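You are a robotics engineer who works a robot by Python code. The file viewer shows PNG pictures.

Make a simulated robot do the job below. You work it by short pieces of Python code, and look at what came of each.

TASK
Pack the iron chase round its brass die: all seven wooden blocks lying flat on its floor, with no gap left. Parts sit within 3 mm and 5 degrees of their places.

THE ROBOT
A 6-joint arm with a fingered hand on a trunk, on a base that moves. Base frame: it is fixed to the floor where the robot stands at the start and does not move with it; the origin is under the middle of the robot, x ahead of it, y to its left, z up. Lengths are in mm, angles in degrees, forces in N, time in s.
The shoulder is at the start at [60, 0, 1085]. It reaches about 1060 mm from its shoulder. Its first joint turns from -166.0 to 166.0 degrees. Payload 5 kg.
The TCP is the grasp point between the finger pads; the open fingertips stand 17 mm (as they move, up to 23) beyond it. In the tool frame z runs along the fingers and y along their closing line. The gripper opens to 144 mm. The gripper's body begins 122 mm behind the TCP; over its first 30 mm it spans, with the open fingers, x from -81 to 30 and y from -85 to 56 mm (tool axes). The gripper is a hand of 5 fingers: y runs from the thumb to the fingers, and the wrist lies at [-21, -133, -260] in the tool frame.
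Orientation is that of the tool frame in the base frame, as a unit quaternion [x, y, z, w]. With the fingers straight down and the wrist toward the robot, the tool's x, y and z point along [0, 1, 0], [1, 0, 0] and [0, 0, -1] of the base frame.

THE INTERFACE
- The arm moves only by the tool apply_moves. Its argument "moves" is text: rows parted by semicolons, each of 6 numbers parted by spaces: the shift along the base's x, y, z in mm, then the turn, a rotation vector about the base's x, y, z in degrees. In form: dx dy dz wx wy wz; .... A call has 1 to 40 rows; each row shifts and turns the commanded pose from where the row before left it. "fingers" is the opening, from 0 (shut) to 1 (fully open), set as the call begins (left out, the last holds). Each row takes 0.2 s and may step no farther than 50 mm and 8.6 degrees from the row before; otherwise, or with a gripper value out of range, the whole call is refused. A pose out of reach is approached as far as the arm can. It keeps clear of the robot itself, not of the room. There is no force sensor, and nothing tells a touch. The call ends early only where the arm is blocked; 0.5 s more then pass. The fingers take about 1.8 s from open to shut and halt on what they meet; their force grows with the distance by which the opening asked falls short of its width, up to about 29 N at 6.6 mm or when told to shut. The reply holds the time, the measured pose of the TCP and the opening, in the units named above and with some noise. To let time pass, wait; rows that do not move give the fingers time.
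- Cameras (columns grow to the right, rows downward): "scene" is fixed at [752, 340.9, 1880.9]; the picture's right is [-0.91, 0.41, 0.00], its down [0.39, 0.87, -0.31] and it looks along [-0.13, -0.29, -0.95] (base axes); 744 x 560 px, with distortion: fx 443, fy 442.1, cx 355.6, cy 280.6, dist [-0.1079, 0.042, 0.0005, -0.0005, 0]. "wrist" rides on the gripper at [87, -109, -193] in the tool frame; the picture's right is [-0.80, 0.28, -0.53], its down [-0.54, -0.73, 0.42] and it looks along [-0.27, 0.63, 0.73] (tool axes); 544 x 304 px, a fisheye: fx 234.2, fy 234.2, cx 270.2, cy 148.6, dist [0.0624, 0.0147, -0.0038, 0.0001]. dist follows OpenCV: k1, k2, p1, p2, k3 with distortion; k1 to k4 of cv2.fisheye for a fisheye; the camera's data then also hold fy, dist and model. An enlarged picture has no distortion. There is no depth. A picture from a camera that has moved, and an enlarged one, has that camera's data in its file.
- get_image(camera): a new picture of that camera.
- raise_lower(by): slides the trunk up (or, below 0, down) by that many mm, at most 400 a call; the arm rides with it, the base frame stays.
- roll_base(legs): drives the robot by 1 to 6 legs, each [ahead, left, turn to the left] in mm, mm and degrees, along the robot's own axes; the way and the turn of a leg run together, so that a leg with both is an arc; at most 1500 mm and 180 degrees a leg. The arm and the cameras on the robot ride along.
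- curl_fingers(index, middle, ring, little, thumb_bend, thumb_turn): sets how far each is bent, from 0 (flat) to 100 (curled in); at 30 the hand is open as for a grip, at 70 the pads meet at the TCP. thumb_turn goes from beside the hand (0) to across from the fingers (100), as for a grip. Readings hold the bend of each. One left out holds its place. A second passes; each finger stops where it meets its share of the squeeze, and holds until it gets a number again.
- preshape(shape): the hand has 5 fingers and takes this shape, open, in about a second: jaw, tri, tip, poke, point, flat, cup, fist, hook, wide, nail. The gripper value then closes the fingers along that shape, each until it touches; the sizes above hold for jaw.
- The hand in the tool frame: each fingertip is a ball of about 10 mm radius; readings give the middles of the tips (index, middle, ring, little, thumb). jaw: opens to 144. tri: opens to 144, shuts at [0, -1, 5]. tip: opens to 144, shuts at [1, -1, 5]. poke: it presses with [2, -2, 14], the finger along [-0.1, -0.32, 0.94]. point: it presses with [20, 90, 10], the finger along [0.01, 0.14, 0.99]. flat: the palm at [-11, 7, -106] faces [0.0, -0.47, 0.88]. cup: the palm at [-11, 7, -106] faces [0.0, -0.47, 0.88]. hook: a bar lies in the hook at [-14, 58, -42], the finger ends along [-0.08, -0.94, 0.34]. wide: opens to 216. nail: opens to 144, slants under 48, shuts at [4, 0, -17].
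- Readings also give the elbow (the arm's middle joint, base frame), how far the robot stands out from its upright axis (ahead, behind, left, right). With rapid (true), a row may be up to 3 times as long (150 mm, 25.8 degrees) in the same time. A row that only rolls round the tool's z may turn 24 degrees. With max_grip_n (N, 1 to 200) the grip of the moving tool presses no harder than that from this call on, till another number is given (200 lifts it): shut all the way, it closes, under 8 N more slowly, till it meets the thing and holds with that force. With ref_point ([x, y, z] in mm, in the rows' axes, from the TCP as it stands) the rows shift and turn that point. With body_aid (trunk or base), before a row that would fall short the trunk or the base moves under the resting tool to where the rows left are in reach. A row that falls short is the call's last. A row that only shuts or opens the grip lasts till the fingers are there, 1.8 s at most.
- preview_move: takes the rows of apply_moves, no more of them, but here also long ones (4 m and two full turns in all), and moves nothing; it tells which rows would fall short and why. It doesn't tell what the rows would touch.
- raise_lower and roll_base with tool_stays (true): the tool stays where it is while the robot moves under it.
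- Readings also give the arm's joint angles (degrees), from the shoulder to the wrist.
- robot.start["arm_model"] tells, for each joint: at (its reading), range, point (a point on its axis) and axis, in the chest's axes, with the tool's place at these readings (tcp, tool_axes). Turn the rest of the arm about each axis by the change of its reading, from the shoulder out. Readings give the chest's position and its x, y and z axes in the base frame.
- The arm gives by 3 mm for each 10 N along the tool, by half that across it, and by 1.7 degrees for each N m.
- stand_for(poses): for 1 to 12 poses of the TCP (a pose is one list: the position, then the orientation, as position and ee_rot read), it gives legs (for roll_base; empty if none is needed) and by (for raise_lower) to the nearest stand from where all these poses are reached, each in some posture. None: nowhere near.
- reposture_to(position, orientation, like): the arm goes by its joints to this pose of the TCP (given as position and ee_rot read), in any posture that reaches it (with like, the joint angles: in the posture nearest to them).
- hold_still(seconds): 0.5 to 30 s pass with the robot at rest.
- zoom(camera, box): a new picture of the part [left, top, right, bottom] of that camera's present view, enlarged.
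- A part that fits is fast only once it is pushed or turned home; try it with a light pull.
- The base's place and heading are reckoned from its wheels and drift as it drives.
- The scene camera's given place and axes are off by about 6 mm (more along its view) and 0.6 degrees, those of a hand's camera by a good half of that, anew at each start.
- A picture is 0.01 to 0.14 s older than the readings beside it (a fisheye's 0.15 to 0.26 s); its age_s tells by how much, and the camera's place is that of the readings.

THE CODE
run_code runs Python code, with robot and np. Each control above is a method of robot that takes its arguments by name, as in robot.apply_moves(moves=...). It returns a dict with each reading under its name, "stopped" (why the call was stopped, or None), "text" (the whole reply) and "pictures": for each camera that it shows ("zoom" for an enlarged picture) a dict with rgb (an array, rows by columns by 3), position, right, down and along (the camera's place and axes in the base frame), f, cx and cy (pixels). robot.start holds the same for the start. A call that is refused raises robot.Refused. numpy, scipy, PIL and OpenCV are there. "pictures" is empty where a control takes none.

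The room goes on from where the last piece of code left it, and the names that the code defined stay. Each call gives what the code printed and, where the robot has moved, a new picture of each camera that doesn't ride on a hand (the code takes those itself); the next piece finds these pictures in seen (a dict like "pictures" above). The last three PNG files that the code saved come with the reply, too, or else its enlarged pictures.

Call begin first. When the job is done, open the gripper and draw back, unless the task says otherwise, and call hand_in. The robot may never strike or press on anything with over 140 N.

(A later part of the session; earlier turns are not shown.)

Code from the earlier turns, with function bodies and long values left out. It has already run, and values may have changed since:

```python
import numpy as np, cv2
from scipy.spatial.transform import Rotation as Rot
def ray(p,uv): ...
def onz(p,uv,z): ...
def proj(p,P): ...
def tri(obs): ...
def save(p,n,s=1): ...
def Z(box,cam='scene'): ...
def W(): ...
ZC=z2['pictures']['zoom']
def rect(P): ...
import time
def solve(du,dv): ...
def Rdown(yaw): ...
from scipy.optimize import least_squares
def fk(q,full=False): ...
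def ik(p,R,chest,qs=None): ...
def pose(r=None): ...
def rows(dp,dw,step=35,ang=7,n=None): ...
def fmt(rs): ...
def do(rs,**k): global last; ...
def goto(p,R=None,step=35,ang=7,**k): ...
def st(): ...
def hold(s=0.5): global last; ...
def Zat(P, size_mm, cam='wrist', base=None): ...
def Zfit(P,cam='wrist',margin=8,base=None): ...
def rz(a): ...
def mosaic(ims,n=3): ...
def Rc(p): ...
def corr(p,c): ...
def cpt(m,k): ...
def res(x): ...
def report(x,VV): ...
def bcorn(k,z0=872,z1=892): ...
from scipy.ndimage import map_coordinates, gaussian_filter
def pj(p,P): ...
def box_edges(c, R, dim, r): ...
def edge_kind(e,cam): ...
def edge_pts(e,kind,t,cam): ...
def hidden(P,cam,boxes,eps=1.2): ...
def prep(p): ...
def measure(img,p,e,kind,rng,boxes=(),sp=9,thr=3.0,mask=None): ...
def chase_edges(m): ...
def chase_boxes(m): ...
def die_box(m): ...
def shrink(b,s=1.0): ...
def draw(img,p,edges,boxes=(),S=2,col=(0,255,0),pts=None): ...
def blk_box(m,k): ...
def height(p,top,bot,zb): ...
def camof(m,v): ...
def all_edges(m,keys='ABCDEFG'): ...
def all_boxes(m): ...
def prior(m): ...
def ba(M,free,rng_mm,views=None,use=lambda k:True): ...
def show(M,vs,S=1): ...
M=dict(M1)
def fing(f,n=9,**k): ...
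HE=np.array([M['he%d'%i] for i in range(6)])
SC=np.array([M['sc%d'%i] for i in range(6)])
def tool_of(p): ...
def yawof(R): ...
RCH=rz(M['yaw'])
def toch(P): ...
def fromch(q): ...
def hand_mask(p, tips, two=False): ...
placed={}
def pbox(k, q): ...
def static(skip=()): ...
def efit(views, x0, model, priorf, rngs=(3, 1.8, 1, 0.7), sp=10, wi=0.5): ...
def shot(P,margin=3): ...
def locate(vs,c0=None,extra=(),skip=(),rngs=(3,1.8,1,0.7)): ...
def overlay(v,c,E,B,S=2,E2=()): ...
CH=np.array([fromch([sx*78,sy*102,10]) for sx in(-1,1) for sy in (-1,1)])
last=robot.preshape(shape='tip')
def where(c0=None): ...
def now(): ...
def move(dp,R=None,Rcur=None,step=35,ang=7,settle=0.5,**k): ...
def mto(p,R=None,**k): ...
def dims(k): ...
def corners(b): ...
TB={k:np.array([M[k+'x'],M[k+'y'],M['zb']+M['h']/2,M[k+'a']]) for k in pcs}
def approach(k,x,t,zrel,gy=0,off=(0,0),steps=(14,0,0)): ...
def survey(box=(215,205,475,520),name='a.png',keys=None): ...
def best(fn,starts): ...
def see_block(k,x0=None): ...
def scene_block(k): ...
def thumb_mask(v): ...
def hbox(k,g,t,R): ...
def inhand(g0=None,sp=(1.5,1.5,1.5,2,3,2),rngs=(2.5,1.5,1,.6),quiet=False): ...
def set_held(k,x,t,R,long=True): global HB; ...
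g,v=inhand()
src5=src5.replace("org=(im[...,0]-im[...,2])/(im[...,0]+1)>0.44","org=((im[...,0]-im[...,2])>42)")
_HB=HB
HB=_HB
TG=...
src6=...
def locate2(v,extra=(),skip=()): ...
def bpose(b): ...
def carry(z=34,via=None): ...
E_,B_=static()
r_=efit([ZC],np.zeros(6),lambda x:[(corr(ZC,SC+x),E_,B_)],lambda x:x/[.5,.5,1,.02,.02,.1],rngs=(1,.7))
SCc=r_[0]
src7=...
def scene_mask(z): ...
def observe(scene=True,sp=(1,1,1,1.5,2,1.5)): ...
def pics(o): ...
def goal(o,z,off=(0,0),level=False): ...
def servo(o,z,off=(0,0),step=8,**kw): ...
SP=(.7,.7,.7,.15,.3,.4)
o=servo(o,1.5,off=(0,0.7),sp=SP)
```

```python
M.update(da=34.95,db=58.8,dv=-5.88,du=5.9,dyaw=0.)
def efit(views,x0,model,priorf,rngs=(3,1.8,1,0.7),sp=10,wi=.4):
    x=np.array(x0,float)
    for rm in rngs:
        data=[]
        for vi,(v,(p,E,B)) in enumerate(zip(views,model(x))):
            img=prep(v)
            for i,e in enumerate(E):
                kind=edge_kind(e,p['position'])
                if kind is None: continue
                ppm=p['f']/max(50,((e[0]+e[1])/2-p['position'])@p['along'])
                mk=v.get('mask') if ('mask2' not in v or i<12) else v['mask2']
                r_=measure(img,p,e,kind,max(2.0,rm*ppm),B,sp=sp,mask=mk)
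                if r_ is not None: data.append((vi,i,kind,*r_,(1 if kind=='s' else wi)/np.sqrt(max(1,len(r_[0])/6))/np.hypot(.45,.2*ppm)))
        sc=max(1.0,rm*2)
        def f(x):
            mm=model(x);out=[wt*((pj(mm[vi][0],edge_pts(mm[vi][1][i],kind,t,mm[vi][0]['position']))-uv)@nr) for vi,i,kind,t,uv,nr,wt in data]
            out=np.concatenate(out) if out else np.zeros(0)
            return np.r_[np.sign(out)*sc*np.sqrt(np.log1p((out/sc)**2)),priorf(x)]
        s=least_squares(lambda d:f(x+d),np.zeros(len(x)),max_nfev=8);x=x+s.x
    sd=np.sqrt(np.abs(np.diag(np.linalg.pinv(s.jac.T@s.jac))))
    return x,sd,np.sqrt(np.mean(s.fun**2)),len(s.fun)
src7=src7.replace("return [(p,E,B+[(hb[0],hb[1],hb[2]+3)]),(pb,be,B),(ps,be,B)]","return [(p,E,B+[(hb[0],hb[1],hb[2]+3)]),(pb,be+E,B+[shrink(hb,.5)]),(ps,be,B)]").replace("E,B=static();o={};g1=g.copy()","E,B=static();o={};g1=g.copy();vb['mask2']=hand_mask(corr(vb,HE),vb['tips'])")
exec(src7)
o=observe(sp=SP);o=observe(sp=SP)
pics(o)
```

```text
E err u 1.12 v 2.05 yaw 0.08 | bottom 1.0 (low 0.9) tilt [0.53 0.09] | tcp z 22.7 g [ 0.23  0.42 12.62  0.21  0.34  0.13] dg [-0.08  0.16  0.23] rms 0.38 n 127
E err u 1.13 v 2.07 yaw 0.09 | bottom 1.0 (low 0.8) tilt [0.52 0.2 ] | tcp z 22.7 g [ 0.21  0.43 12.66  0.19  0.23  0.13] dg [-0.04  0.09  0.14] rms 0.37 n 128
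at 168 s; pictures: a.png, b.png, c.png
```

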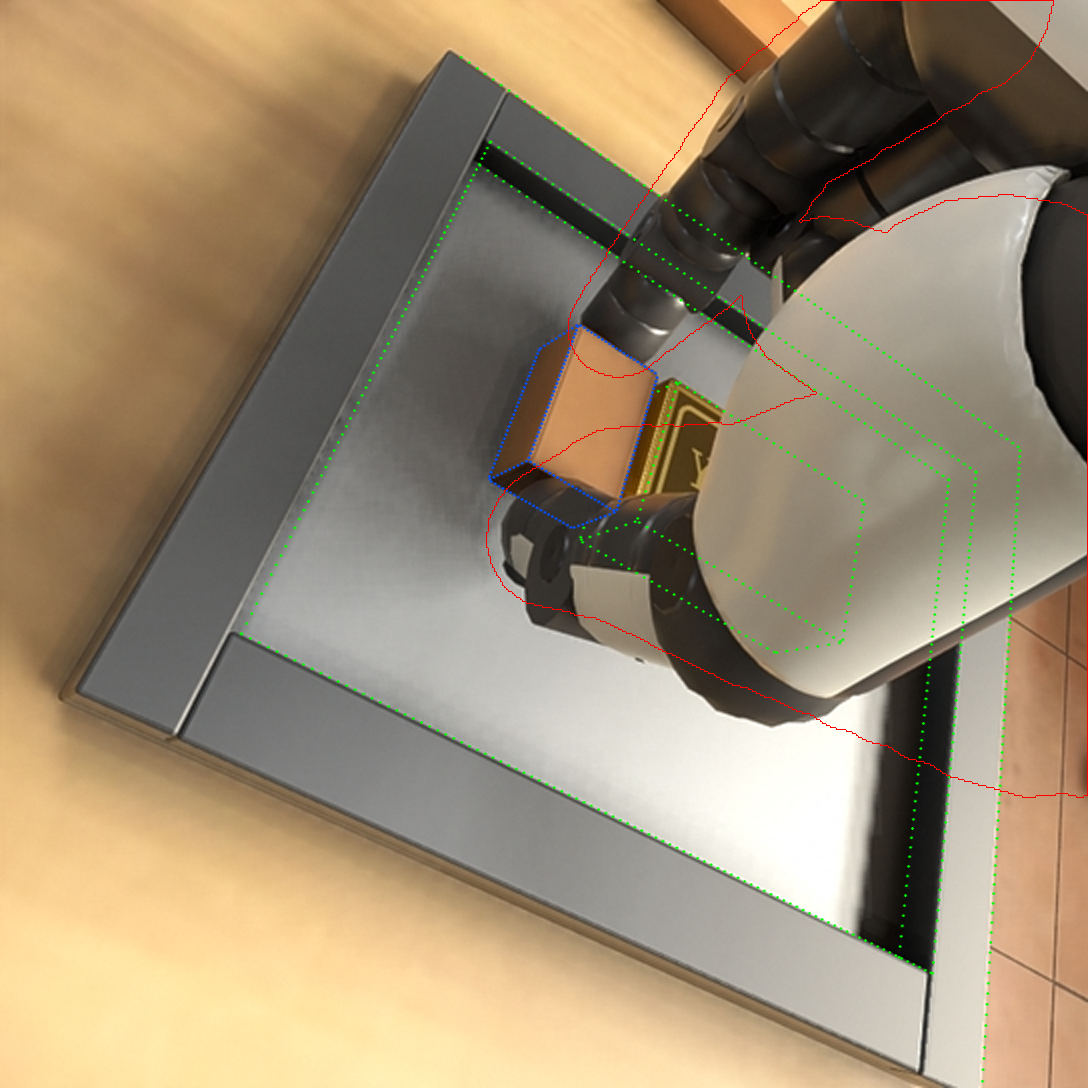

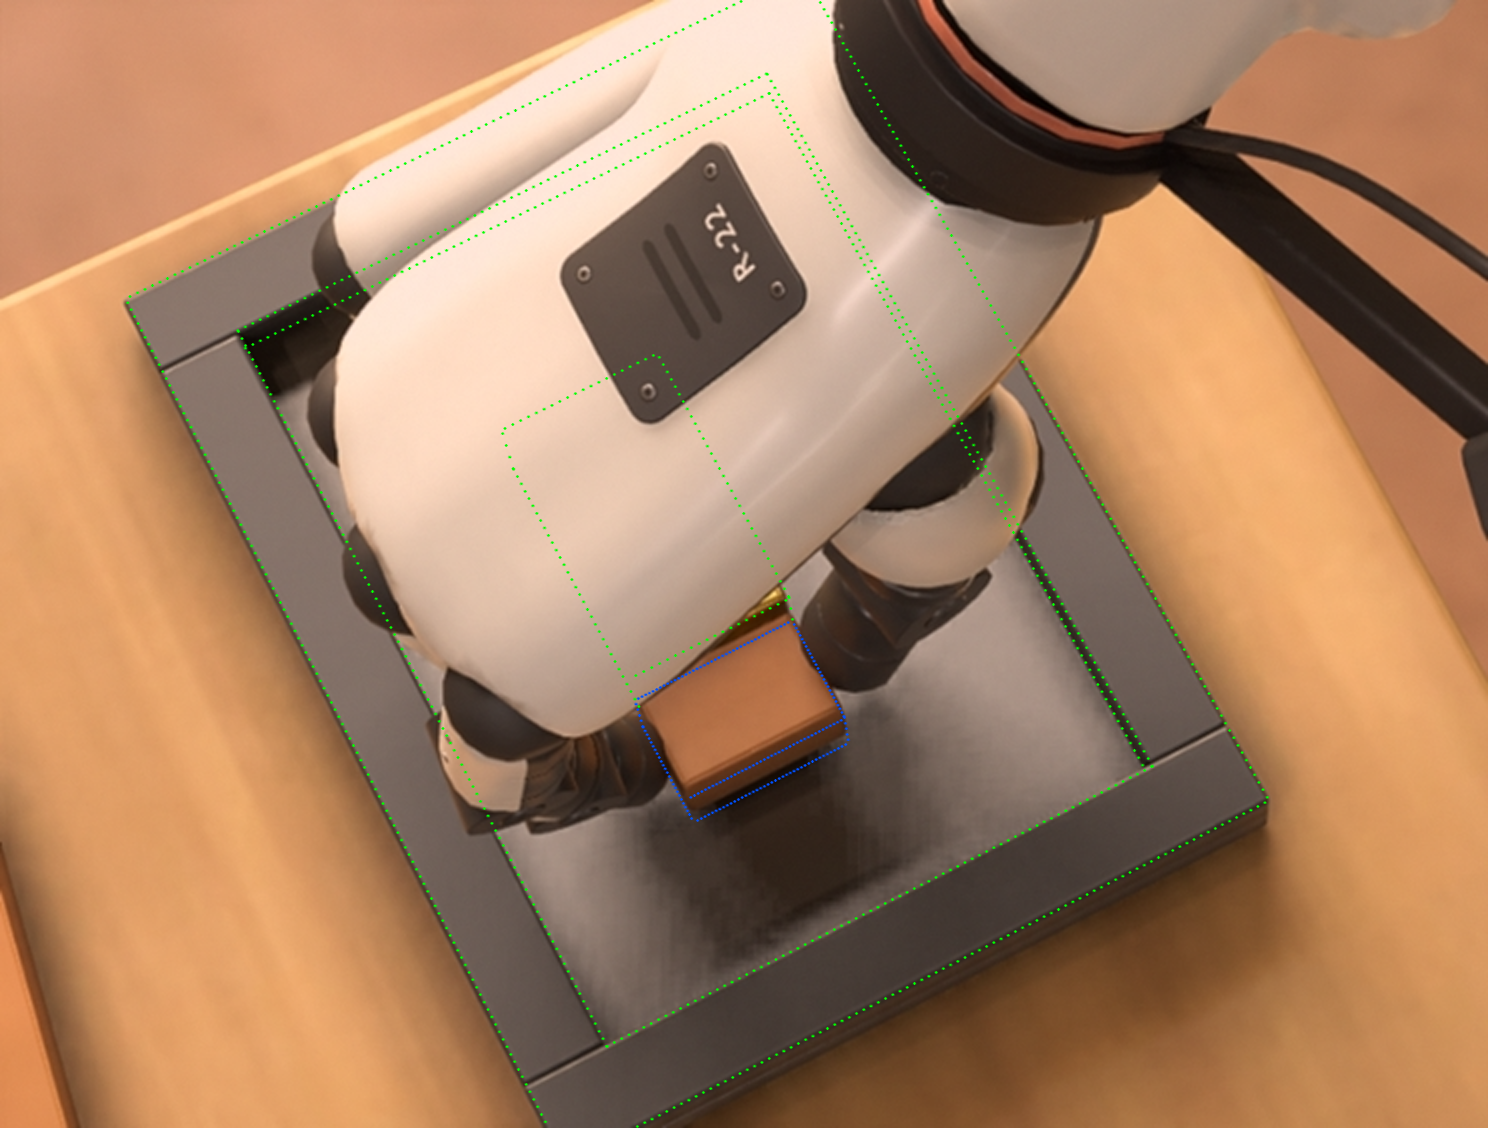

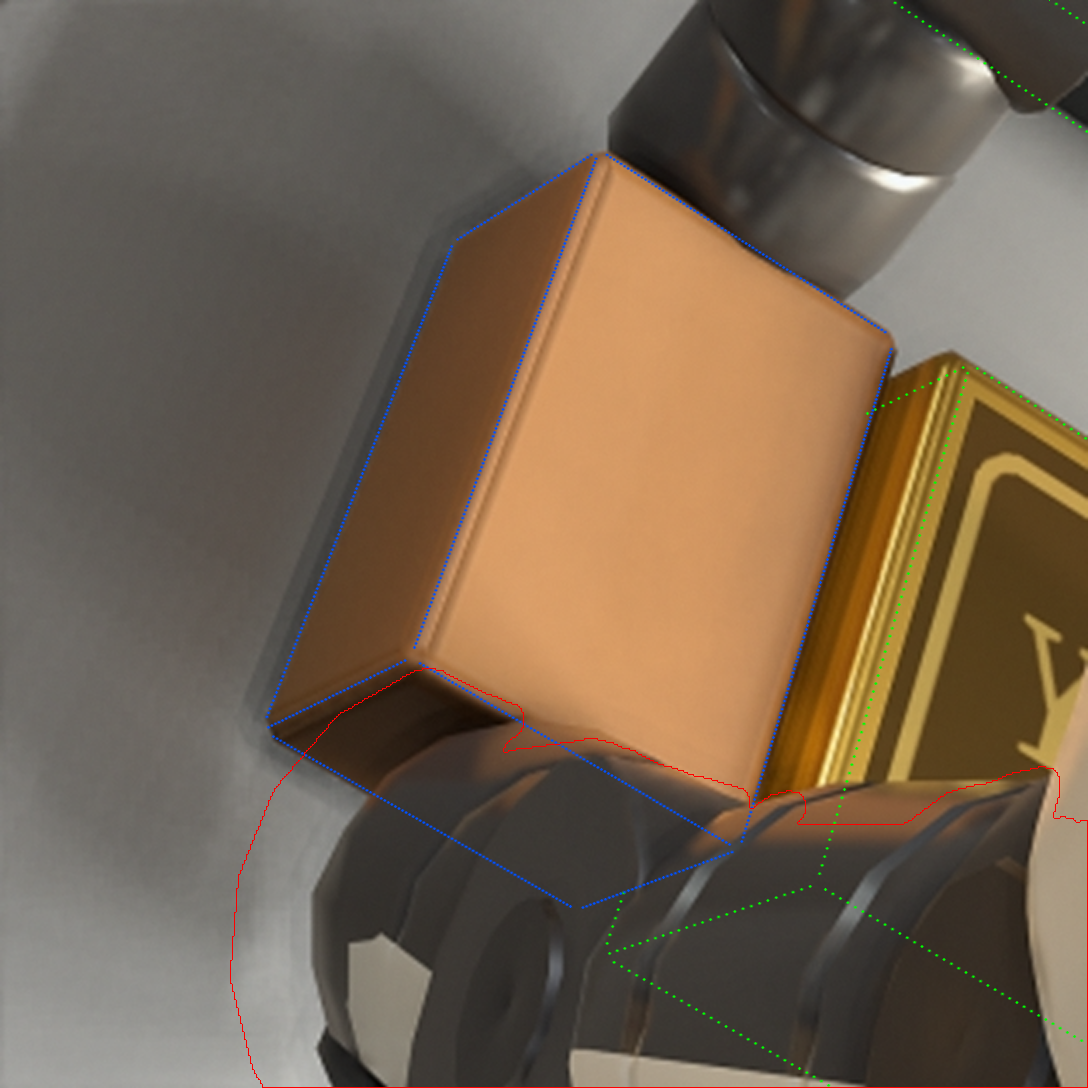

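```python
src8=r'''
def edge_kind(e,cam):
    A,B,n1,n2,r=e;v=cam-(A+B)/2;v=v/np.linalg.norm(v);a,b=n1@v,n2@v
    if r==0: return 'i' if (a>0.06 and b>0.06) else None
    if a<=0 and b<=0: return None
    if a>0 and b>0: return 'i' if min(a,b)>0.04 else 's'
    return 's'
def grads(v):
    if 'gx' not in v:
        im=gaussian_filter(v['rgb'].astype(np.float32),(1,1,0));v['gy'],v['gx']=np.gradient(im,axis=(0,1))
    return v['gx'],v['gy']
def samples(v,p,E,B,sp=7):
    Ps=[];Ns=[];H,Wd=v['rgb'].shape[:2];cam=p['position']
    for e in E:
        kind=edge_kind(e,cam)
        if kind is None or min((e[0]-cam)@p['along'],(e[1]-cam)@p['along'])<20: continue
        ends=pj(p,np.array(e[:2]));L=np.linalg.norm(ends[1]-ends[0])
        if L<14 or L>6000: continue
        P=edge_pts(e,kind,np.linspace(.03,.97,max(2,int(L/sp))),cam);uv=pj(p,P);d=(ends[1]-ends[0])/L
        ok=(uv[:,0]>8)&(uv[:,0]<Wd-9)&(uv[:,1]>8)&(uv[:,1]<H-9)&~hidden(P,cam,B)
        if 'mask' in v:
            ii=np.clip(np.round(uv).astype(int),0,[Wd-1,H-1]);ok&=~v['mask'][ii[:,1],ii[:,0]]
        Ps.append(P[ok]);Ns.append(np.tile([-d[1],d[0]],(ok.sum(),1)))
    return np.concatenate(Ps),np.concatenate(Ns)
def support(v,uv,N):
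    gx,gy=grads(v);H,Wd=gx.shape[:2];ii=np.round(uv).astype(int);x=np.clip(ii[...,0],0,Wd-1);y=np.clip(ii[...,1],0,H-1)
    g=np.linalg.norm(gx[y,x]*N[:,0,None]+gy[y,x]*N[:,1,None],axis=-1)
    return (g/(g+8)).mean(-1)
def gsearch(v,p,E,B,lim=(5,5,3),stp=(.4,.4,1)):
    # best shift of the camera along its own axes
    P,N=samples(v,p,E,B);R=Rc(p)
    c=P.mean(0)-p['position'];c/=np.linalg.norm(c);e1=np.cross(R[:,1],c);e1/=np.linalg.norm(e1);A=np.stack([e1,np.cross(c,e1),c],1)
    G=np.stack(np.meshgrid(*[np.arange(-l,l+1e-6,s) for l,s in zip(lim,stp)],indexing='ij'),-1).reshape(-1,3)@A.T
    sc=np.concatenate([support(v,pj(p,P[None]-g[:,None,:]),N) for g in np.array_split(G,max(1,len(G)//400))])
    i=np.argmax(sc);return G[i],sc[i]
def locate2(v,extra=(),skip=()):
    E,B=static(skip);B=B+list(extra);p=corr(v,HE);d,sc=gsearch(v,p,E,B)
    c,sd,rms,n=locate([v],np.r_[d@Rc(v),0,0,0],extra,skip,rngs=(1.2,.9,.7))
    p=corr(v,HE+c);P,N=samples(v,p,E,B);v['sup']=support(v,pj(p,P),N)
    return c,sd,rms,n
'''
exec(src8)
src7=src7.replace("'rms %.2f n %d'%(rms,n))\n    o={'t'","'rms %.2f n %d sup %.2f'%(rms,n,v['sup']))\n    o={'t'").replace("rngs=(1.5,1,.7))","rngs=(1.2,.9,.7))");exec(src7)
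HB['g']=np.array([0.5,-0.24,11.46,0.28,1.25,0])
t0=time.time();o=observe(sp=SP);o=observe(sp=SP);print(time.time()-t0)
pics(o)
```

```text
E err u 0.82 v 0.30 yaw -0.00 | bottom 1.3 (low 1.0) tilt [ 0.41 -0.84] | tcp z 21.8 g [ 0.72 -0.34 11.48  0.25  0.93  0.24] dg [ 0.23 -0.31 -0.48] rms 0.33 n 214 sup 0.70
E err u 0.83 v 0.24 yaw -0.09 | bottom 1.3 (low 1.1) tilt [ 0.38 -0.57] | tcp z 21.8 g [ 0.74 -0.36 11.44  0.24  0.66  0.32] dg [ 0.21 -0.28 -0.42] rms 0.33 n 213 sup 0.69
34.145153760910034
at 168 s; pictures: a.png, b.png, c.png
```

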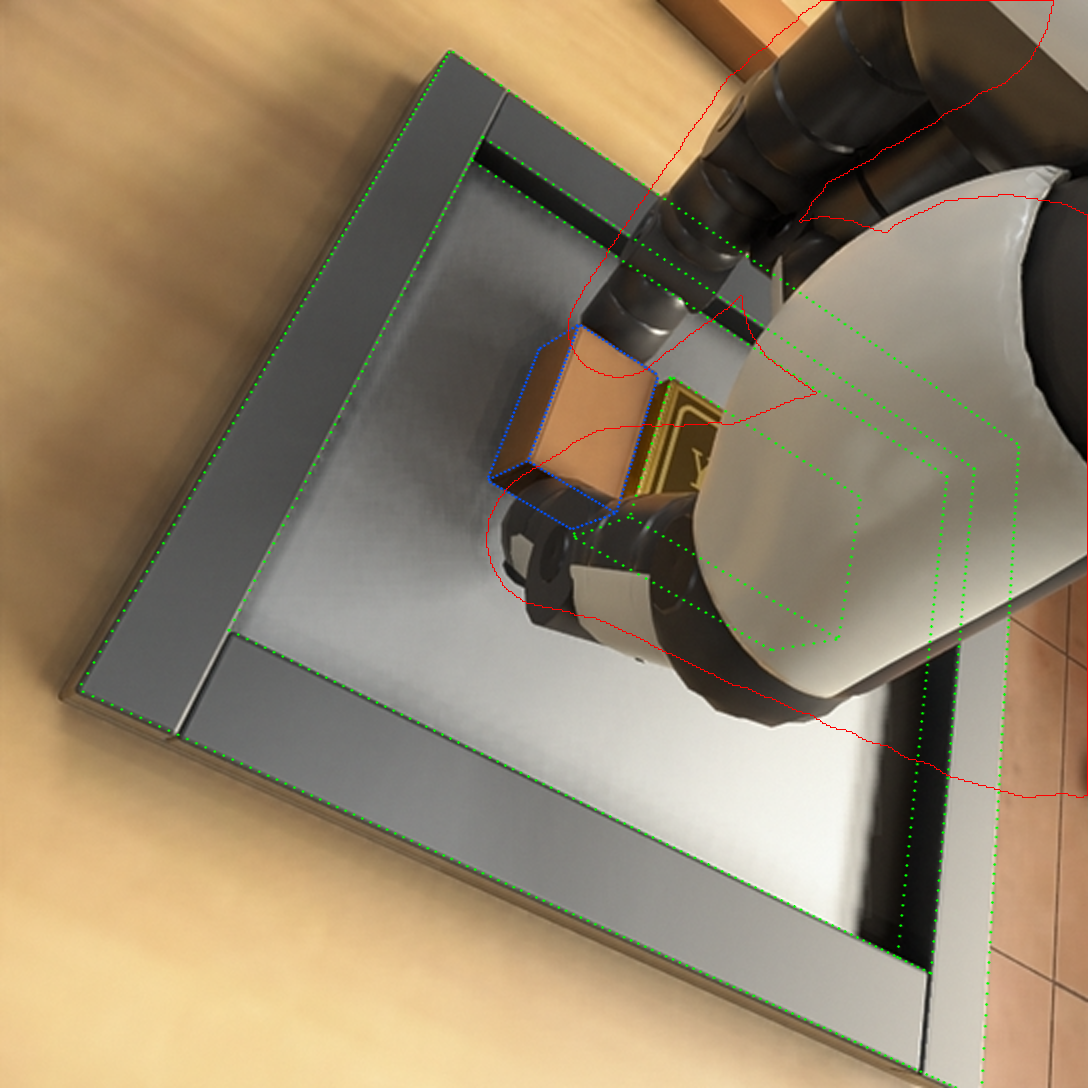

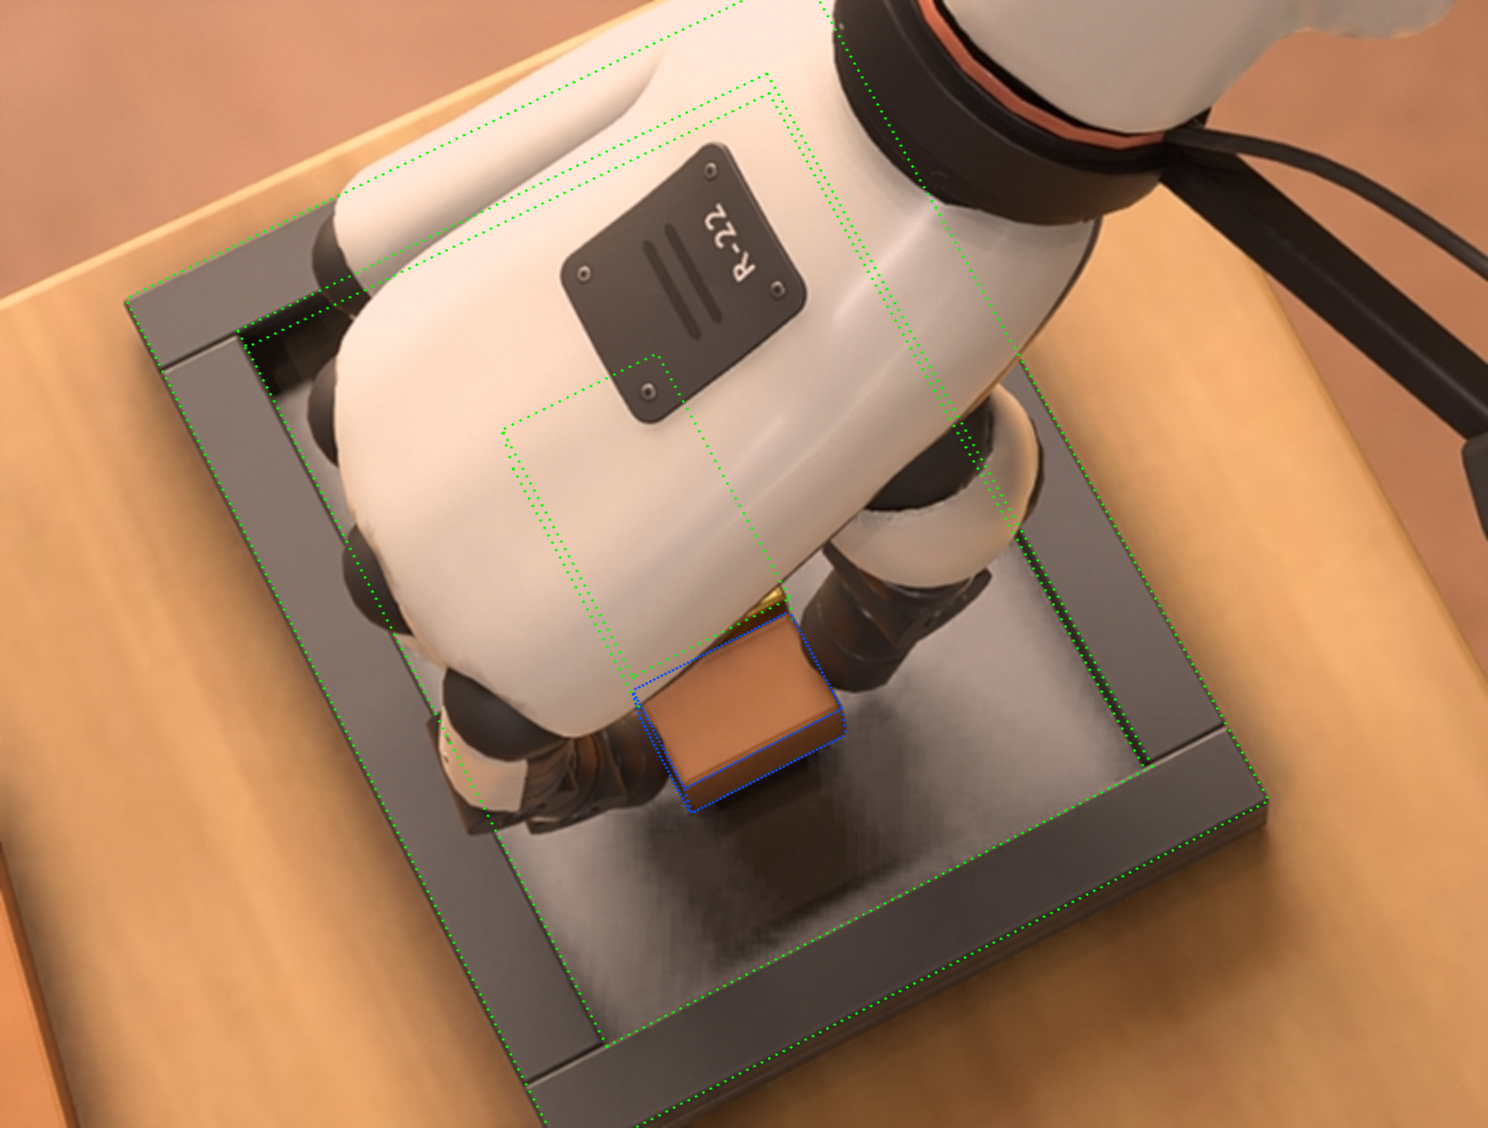

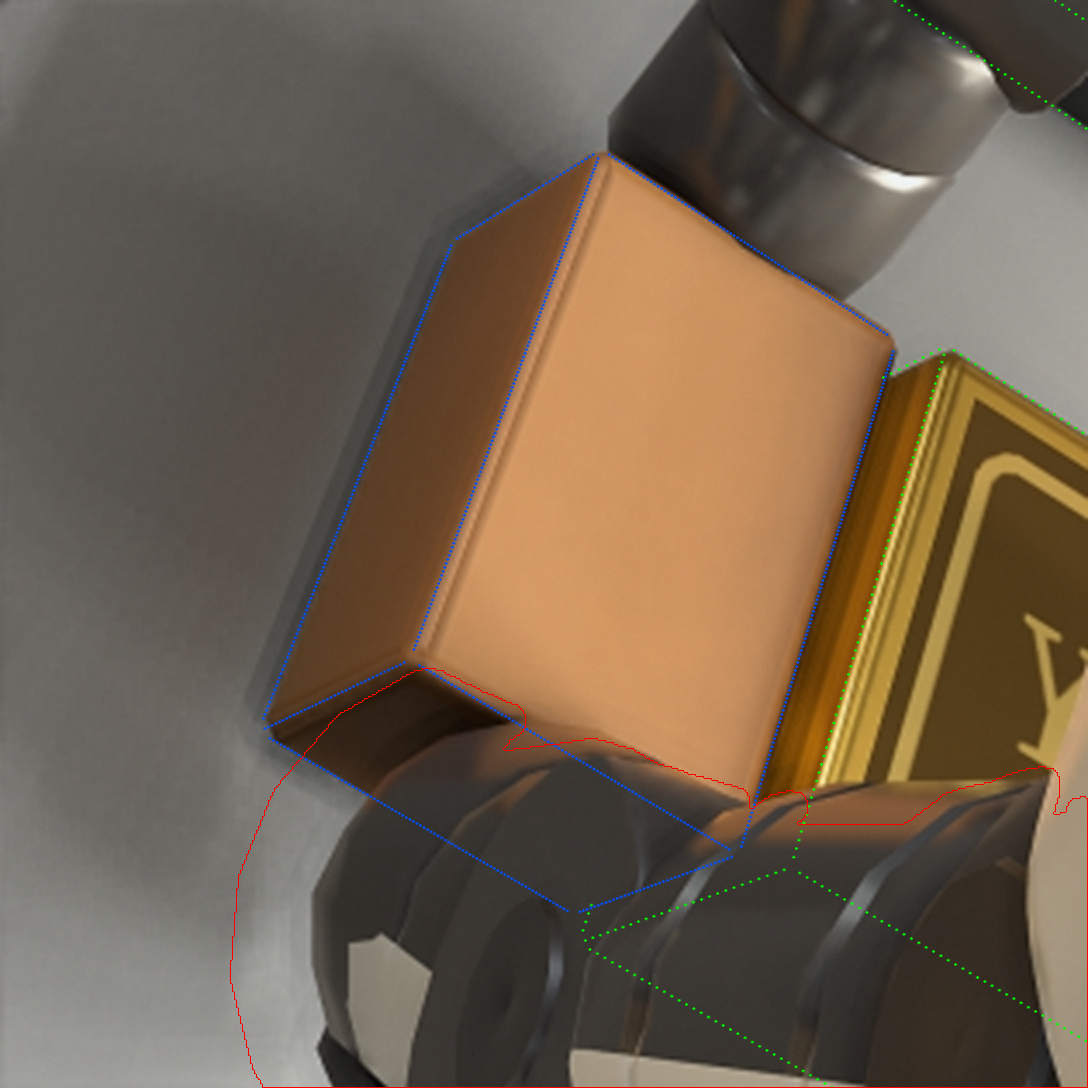

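```python
def nudge(o,z,off=(0,0),gain=1,**kw):
    d=np.r_[gain*(np.array(off)-o['e'][:2]),z-o['z']];do(rows(RCH@d,np.zeros(3),6));hold();return observe(**kw)
o=nudge(o,0.6,off=(0,-.2),sp=SP)
for i in range(3):
    if abs(o['e'][0])<0.35 and o['e'][1]<0.3: break
    o=nudge(o,0.5,off=(0,-.3),sp=SP)
save(o['bov'],'c.png')
```

```text
E err u 0.08 v -0.54 yaw -0.07 | bottom -0.3 (low -0.5) tilt [ 0.35 -0.3 ] | tcp z 20.7 g [ 0.51 -0.   11.97  0.22  0.42  0.29] dg [0.01 0.01 0.03] rms 0.35 n 214 sup 0.69
at 169 s; pictures: scene, c.png
```

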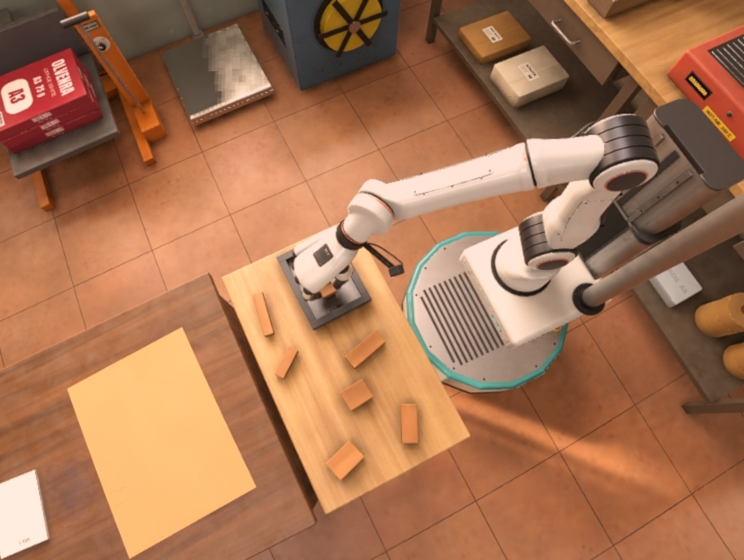

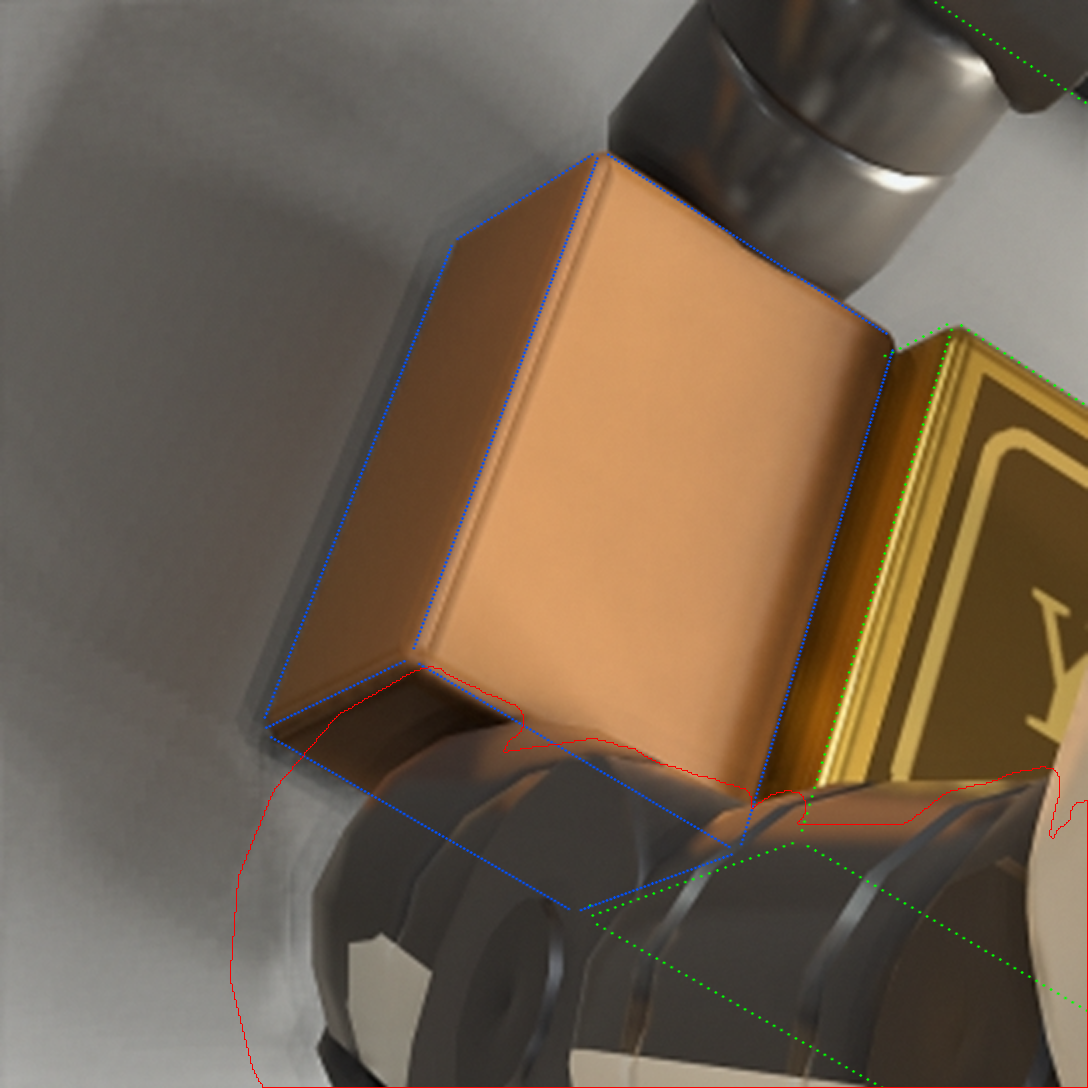

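```python
def release(wd,extra=9):
    fing((wd+extra)/144,6);hold();print('released',last['width'],last['fingertips'][0],last['fingertips'][4])
def check(keys=None,name='a.png',S=2):
    z=Z([266,232,390,326]);z['cam']='scene';ps=corr(z,SC+SCc)
    for k in (keys or list(placed)):
        E,B=static(skip=[k])
        x,sd,rms,n=efit([z],np.array(placed[k],float),lambda x:[(ps,box_edges(*pbox(k,x),.9),B)],lambda x:(x-placed[k])/2,rngs=(1.5,1,.8))
        placed[k]=x;print(k,x,'vs target',x-TG[k],'sd',sd,'rms %.2f n %d'%(rms,n))
    save(overlay(z,SCc,*static(),S=S),name);return z
release(35)
move([0,0,70],step=10)
placed['E']=np.array(TG['E'])+o['e']
fing((70.5+20)/144,5)
mto([800,130,965],Rdown(25))
mto(TB['B'][:3]+[0,0,60],Rdown(TB['B'][3]));st()
z=check()
x,t,R,v=see_block('B');save(v['ov'],'b.png')
```

```text
released 44.0 [1.6, 32.2, 6.0] [0.4, -32.7, 4.6]
pos [856.2 152.  931. ] yaw 40.71 z [0.0027, 0.001, -1.0] w 86.6 q [10.5, 23.7, 0.0, 80.4, 17.1, 65.1, -83.7]
E [ 5.56 35.87  0.43] vs target [-0.44  0.07  0.43] sd [0.1  0.09 0.46] rms 0.59 n 41
block B [854.14 155.5  871.12  40.57] sd [0.2  0.05 0.37 0.15] rms 0.40 n 153 | in tool [ 4.33  2.23 61.69] dyaw 0.02
at 180 s; pictures: scene, a.png, b.png
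```

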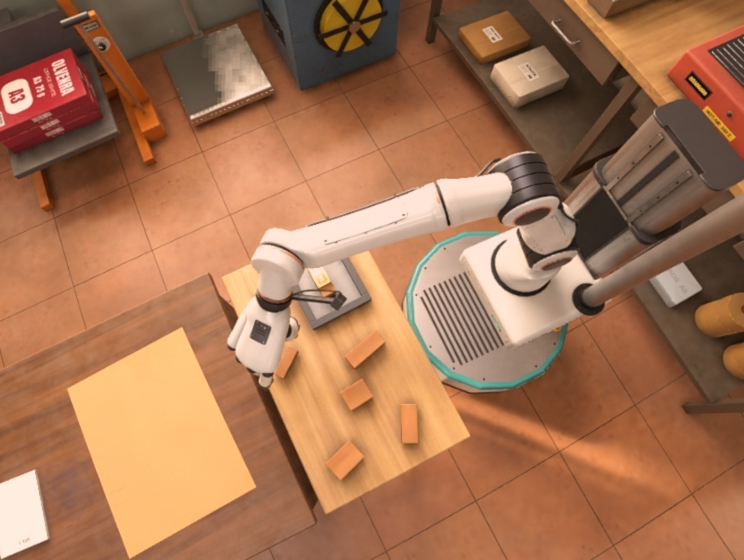

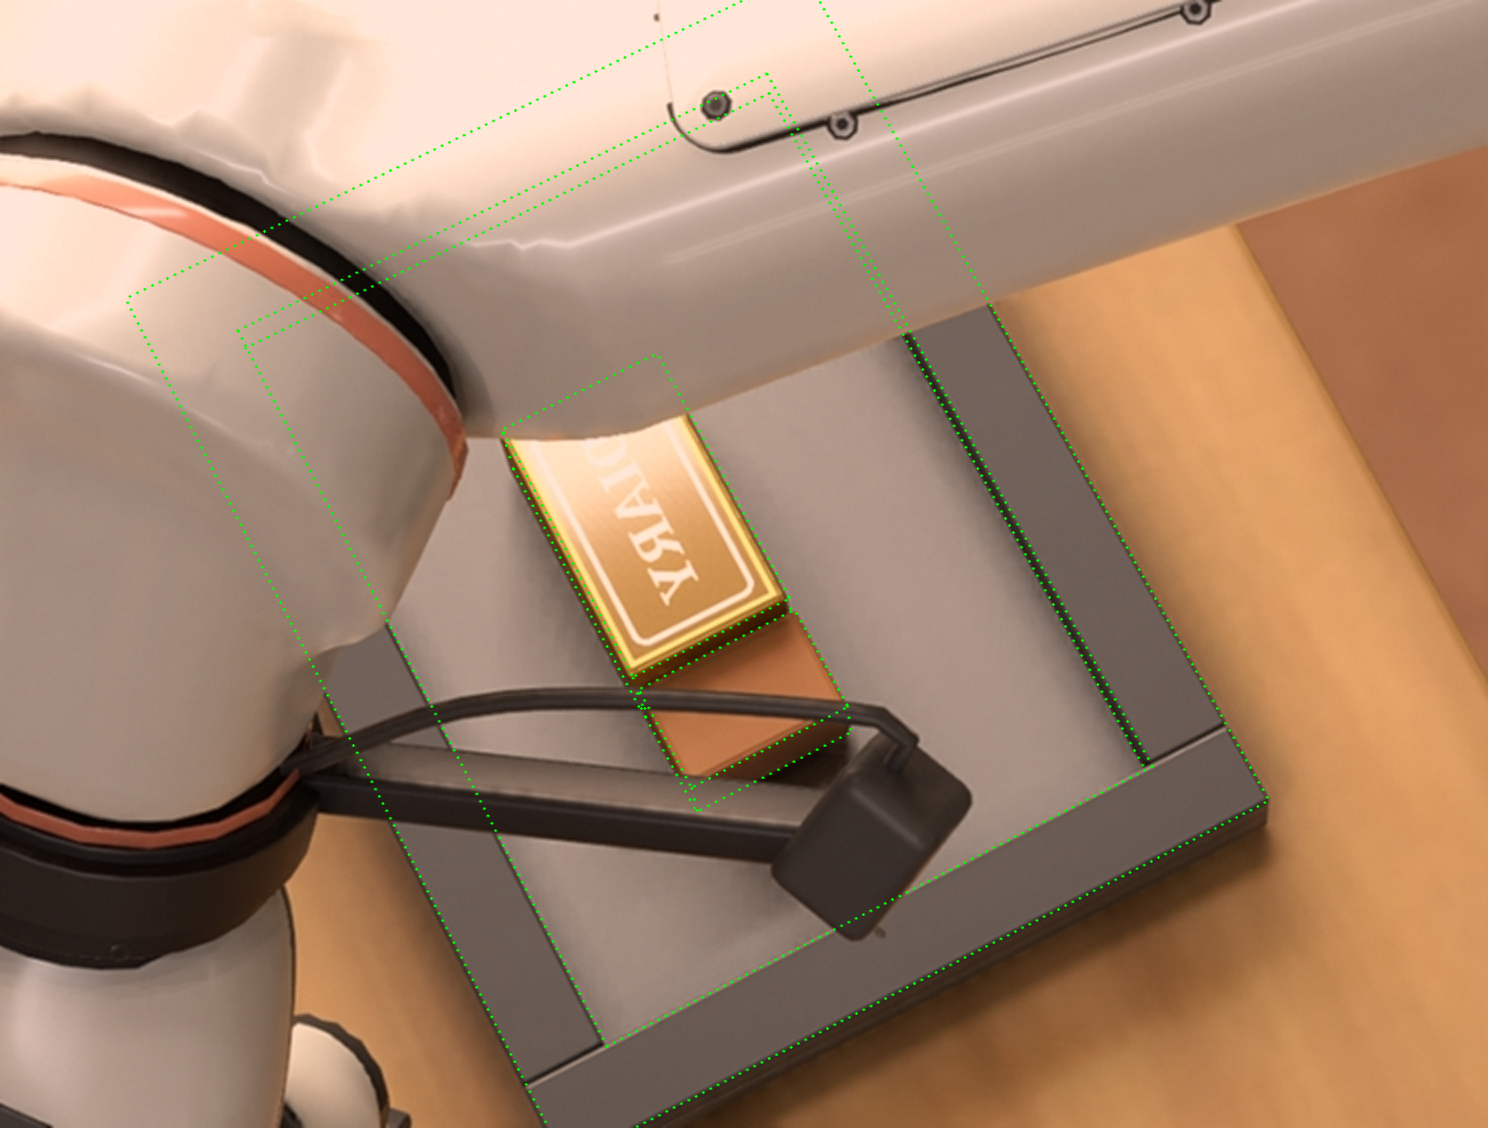

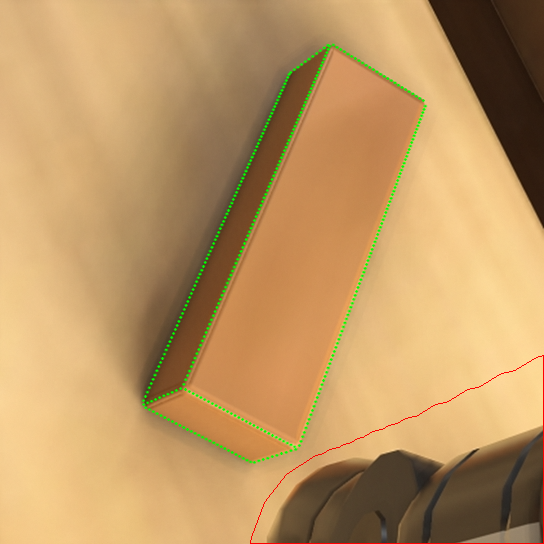

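```python
def approach(k,x,t,zrel,gy=0,off=(0,0),steps=(14,0,0),tol=0.9):
    for i,dz in enumerate(steps):
        R=Rdown(x[3]+gy);tgt=x[:3]+[0,0,zrel+dz]+R[:,0]*off[0]+R[:,1]*off[1]
        if dz==0 and np.abs(tgt-t).max()<tol: break
        move(tgt-t,R if dz>0 else None,step=10)
        x,t,R,v=see_block(k,x)
    return x,t,now()[1],v
x,t,R,v=approach('B',x,t,11,off=(2,0),steps=(30,15,4,0,0))
save(v['ov'],'a.png')
```

```text
block B [855.08 156.36 869.5   40.78] sd [0.22 0.06 0.37 0.16] rms 0.39 n 137 | in tool [-3.03 -0.78 40.75] dyaw 0.21
block B [855.09 156.02 868.96  40.62] sd [0.22 0.06 0.35 0.16] rms 0.39 n 142 | in tool [-0.11 -0.02 24.98] dyaw 0.14
block B [854.51 154.87 869.8   40.71] sd [0.23 0.06 0.36 0.16] rms 0.40 n 137 | in tool [-2.87  0.14 15.95] dyaw -0.29
block B [855.48 154.93 869.38  40.87] sd [0.23 0.06 0.35 0.16] rms 0.38 n 137 | in tool [-2.4  -0.52 11.54] dyaw -0.20
at 185 s; pictures: scene, a.png
```

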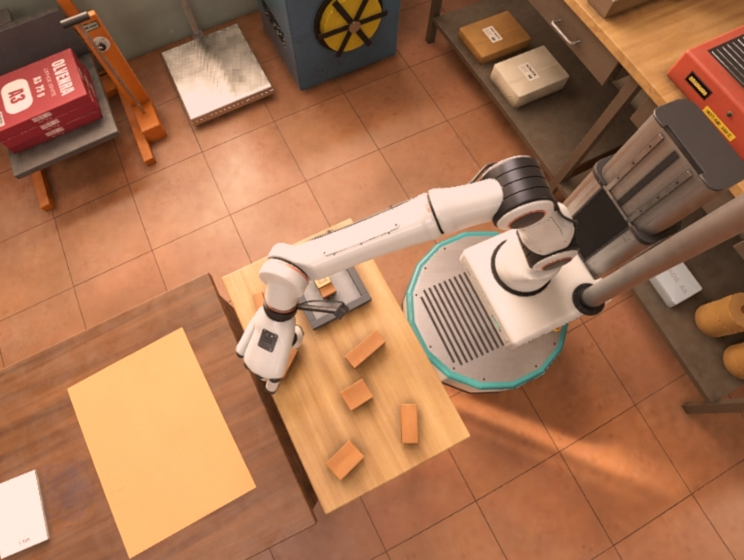

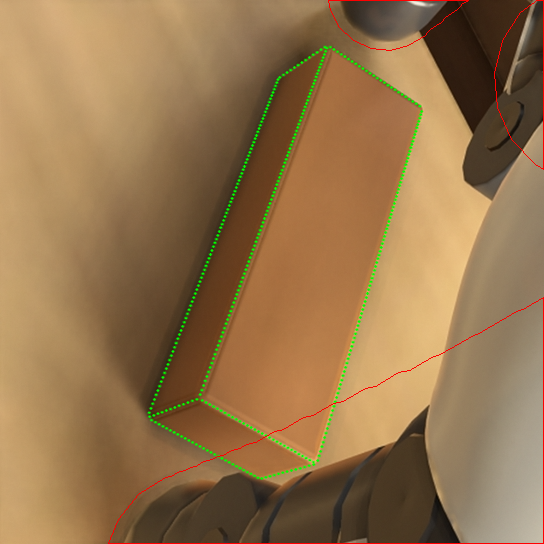

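```python
def grab(k,x,t,R,long=True,N=8):
    set_held(k,x,t,R,long)
    fing(0,12,max_grip_n=N);hold();print('width',last['width'],last['fingertips'][0],last['fingertips'][4])
    wd=dims(k)[0 if long else 1]
    if abs(last['width']-wd+2)>5: raise RuntimeError('grip width off')
    g,v=inhand(sp=(2,2,1.5,.7,1,2),rngs=(3,2,1.2,.8));HB['g']=g;a=v['ov']
    move([0,0,24],step=8)
    g,v=inhand(sp=(1,1,1,.7,1.5,1));HB['g']=g
    save(mosaic([a,v['ov']]),'a.png')
grab('B',x,t,R)
```

```text
held [-2.4  -0.52 11.54  0.05  0.14  0.2 ]
width 66.0 [0.6, 42.7, 5.1] [0.3, -45.1, 4.8]
inhand [-2.31  0.35 11.98 -1.05  0.24  0.31] sd [0.32 0.53 0.72 0.55 0.55 0.26] rms 0.39 n 141 w 66.0
inhand [-2.32  0.23 11.94 -1.85  0.1   0.03] sd [0.21 0.25 0.48 0.47 0.57 0.22] rms 0.30 n 145 w 66.0
at 190 s; pictures: scene, a.png
```

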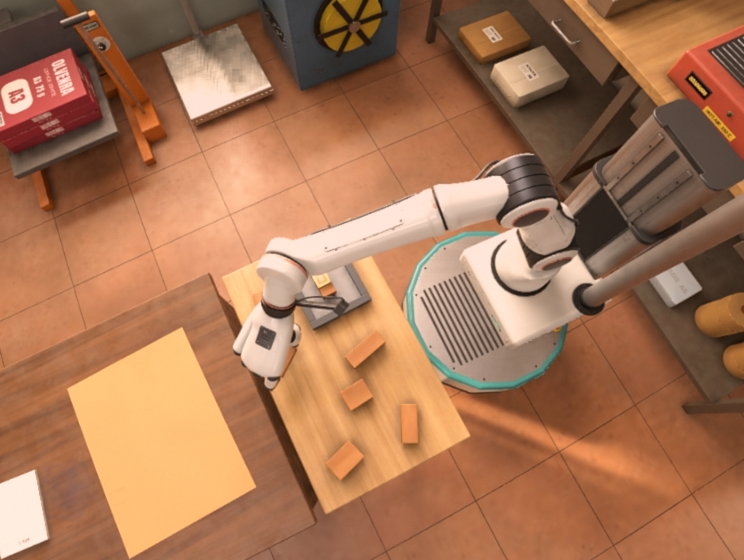

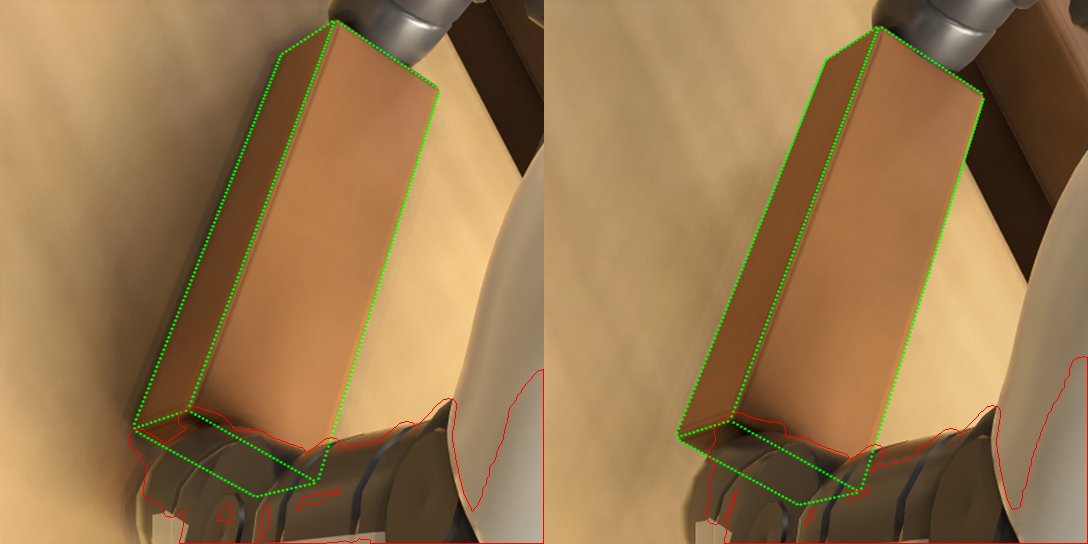

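```python
def hover_cal(uv=(0,-10),z=40,via=None):
    k=HB['k'];t,R=now();move([0,0,965-t[2]],step=15,settle=0)
    Rt=Rdown(M['yaw']);P=fromch([uv[0],uv[1],0]);P[2]=965
    mto(P,Rt,step=25,ang=6)
    mto(fromch([uv[0],uv[1],z+M['h']/2])-Rt@HB['g'][:3],Rt,step=12)
hover_cal()
o=observe(sp=(1,1,1,1,1,1));o=observe(sp=(1,1,1,1,1,1));pics(o)
```

```text
B err u 24.76 v -23.85 yaw -89.57 | bottom 38.9 (low 37.8) tilt [-1.56 -0.73] | tcp z 59.7 g [-2.61  0.44 11.77 -1.27  0.66 -0.23] dg [-0.19  0.41  0.33] rms 0.36 n 274 sup 0.70
B err u 25.12 v -23.99 yaw -89.72 | bottom 38.5 (low 37.5) tilt [-1.36 -0.84] | tcp z 59.7 g [-2.75  0.78 12.1  -1.08  0.78 -0.09] dg [-0.28  0.47  0.56] rms 0.36 n 273 sup 0.71
at 197 s; pictures: scene, a.png, b.png, c.png
```

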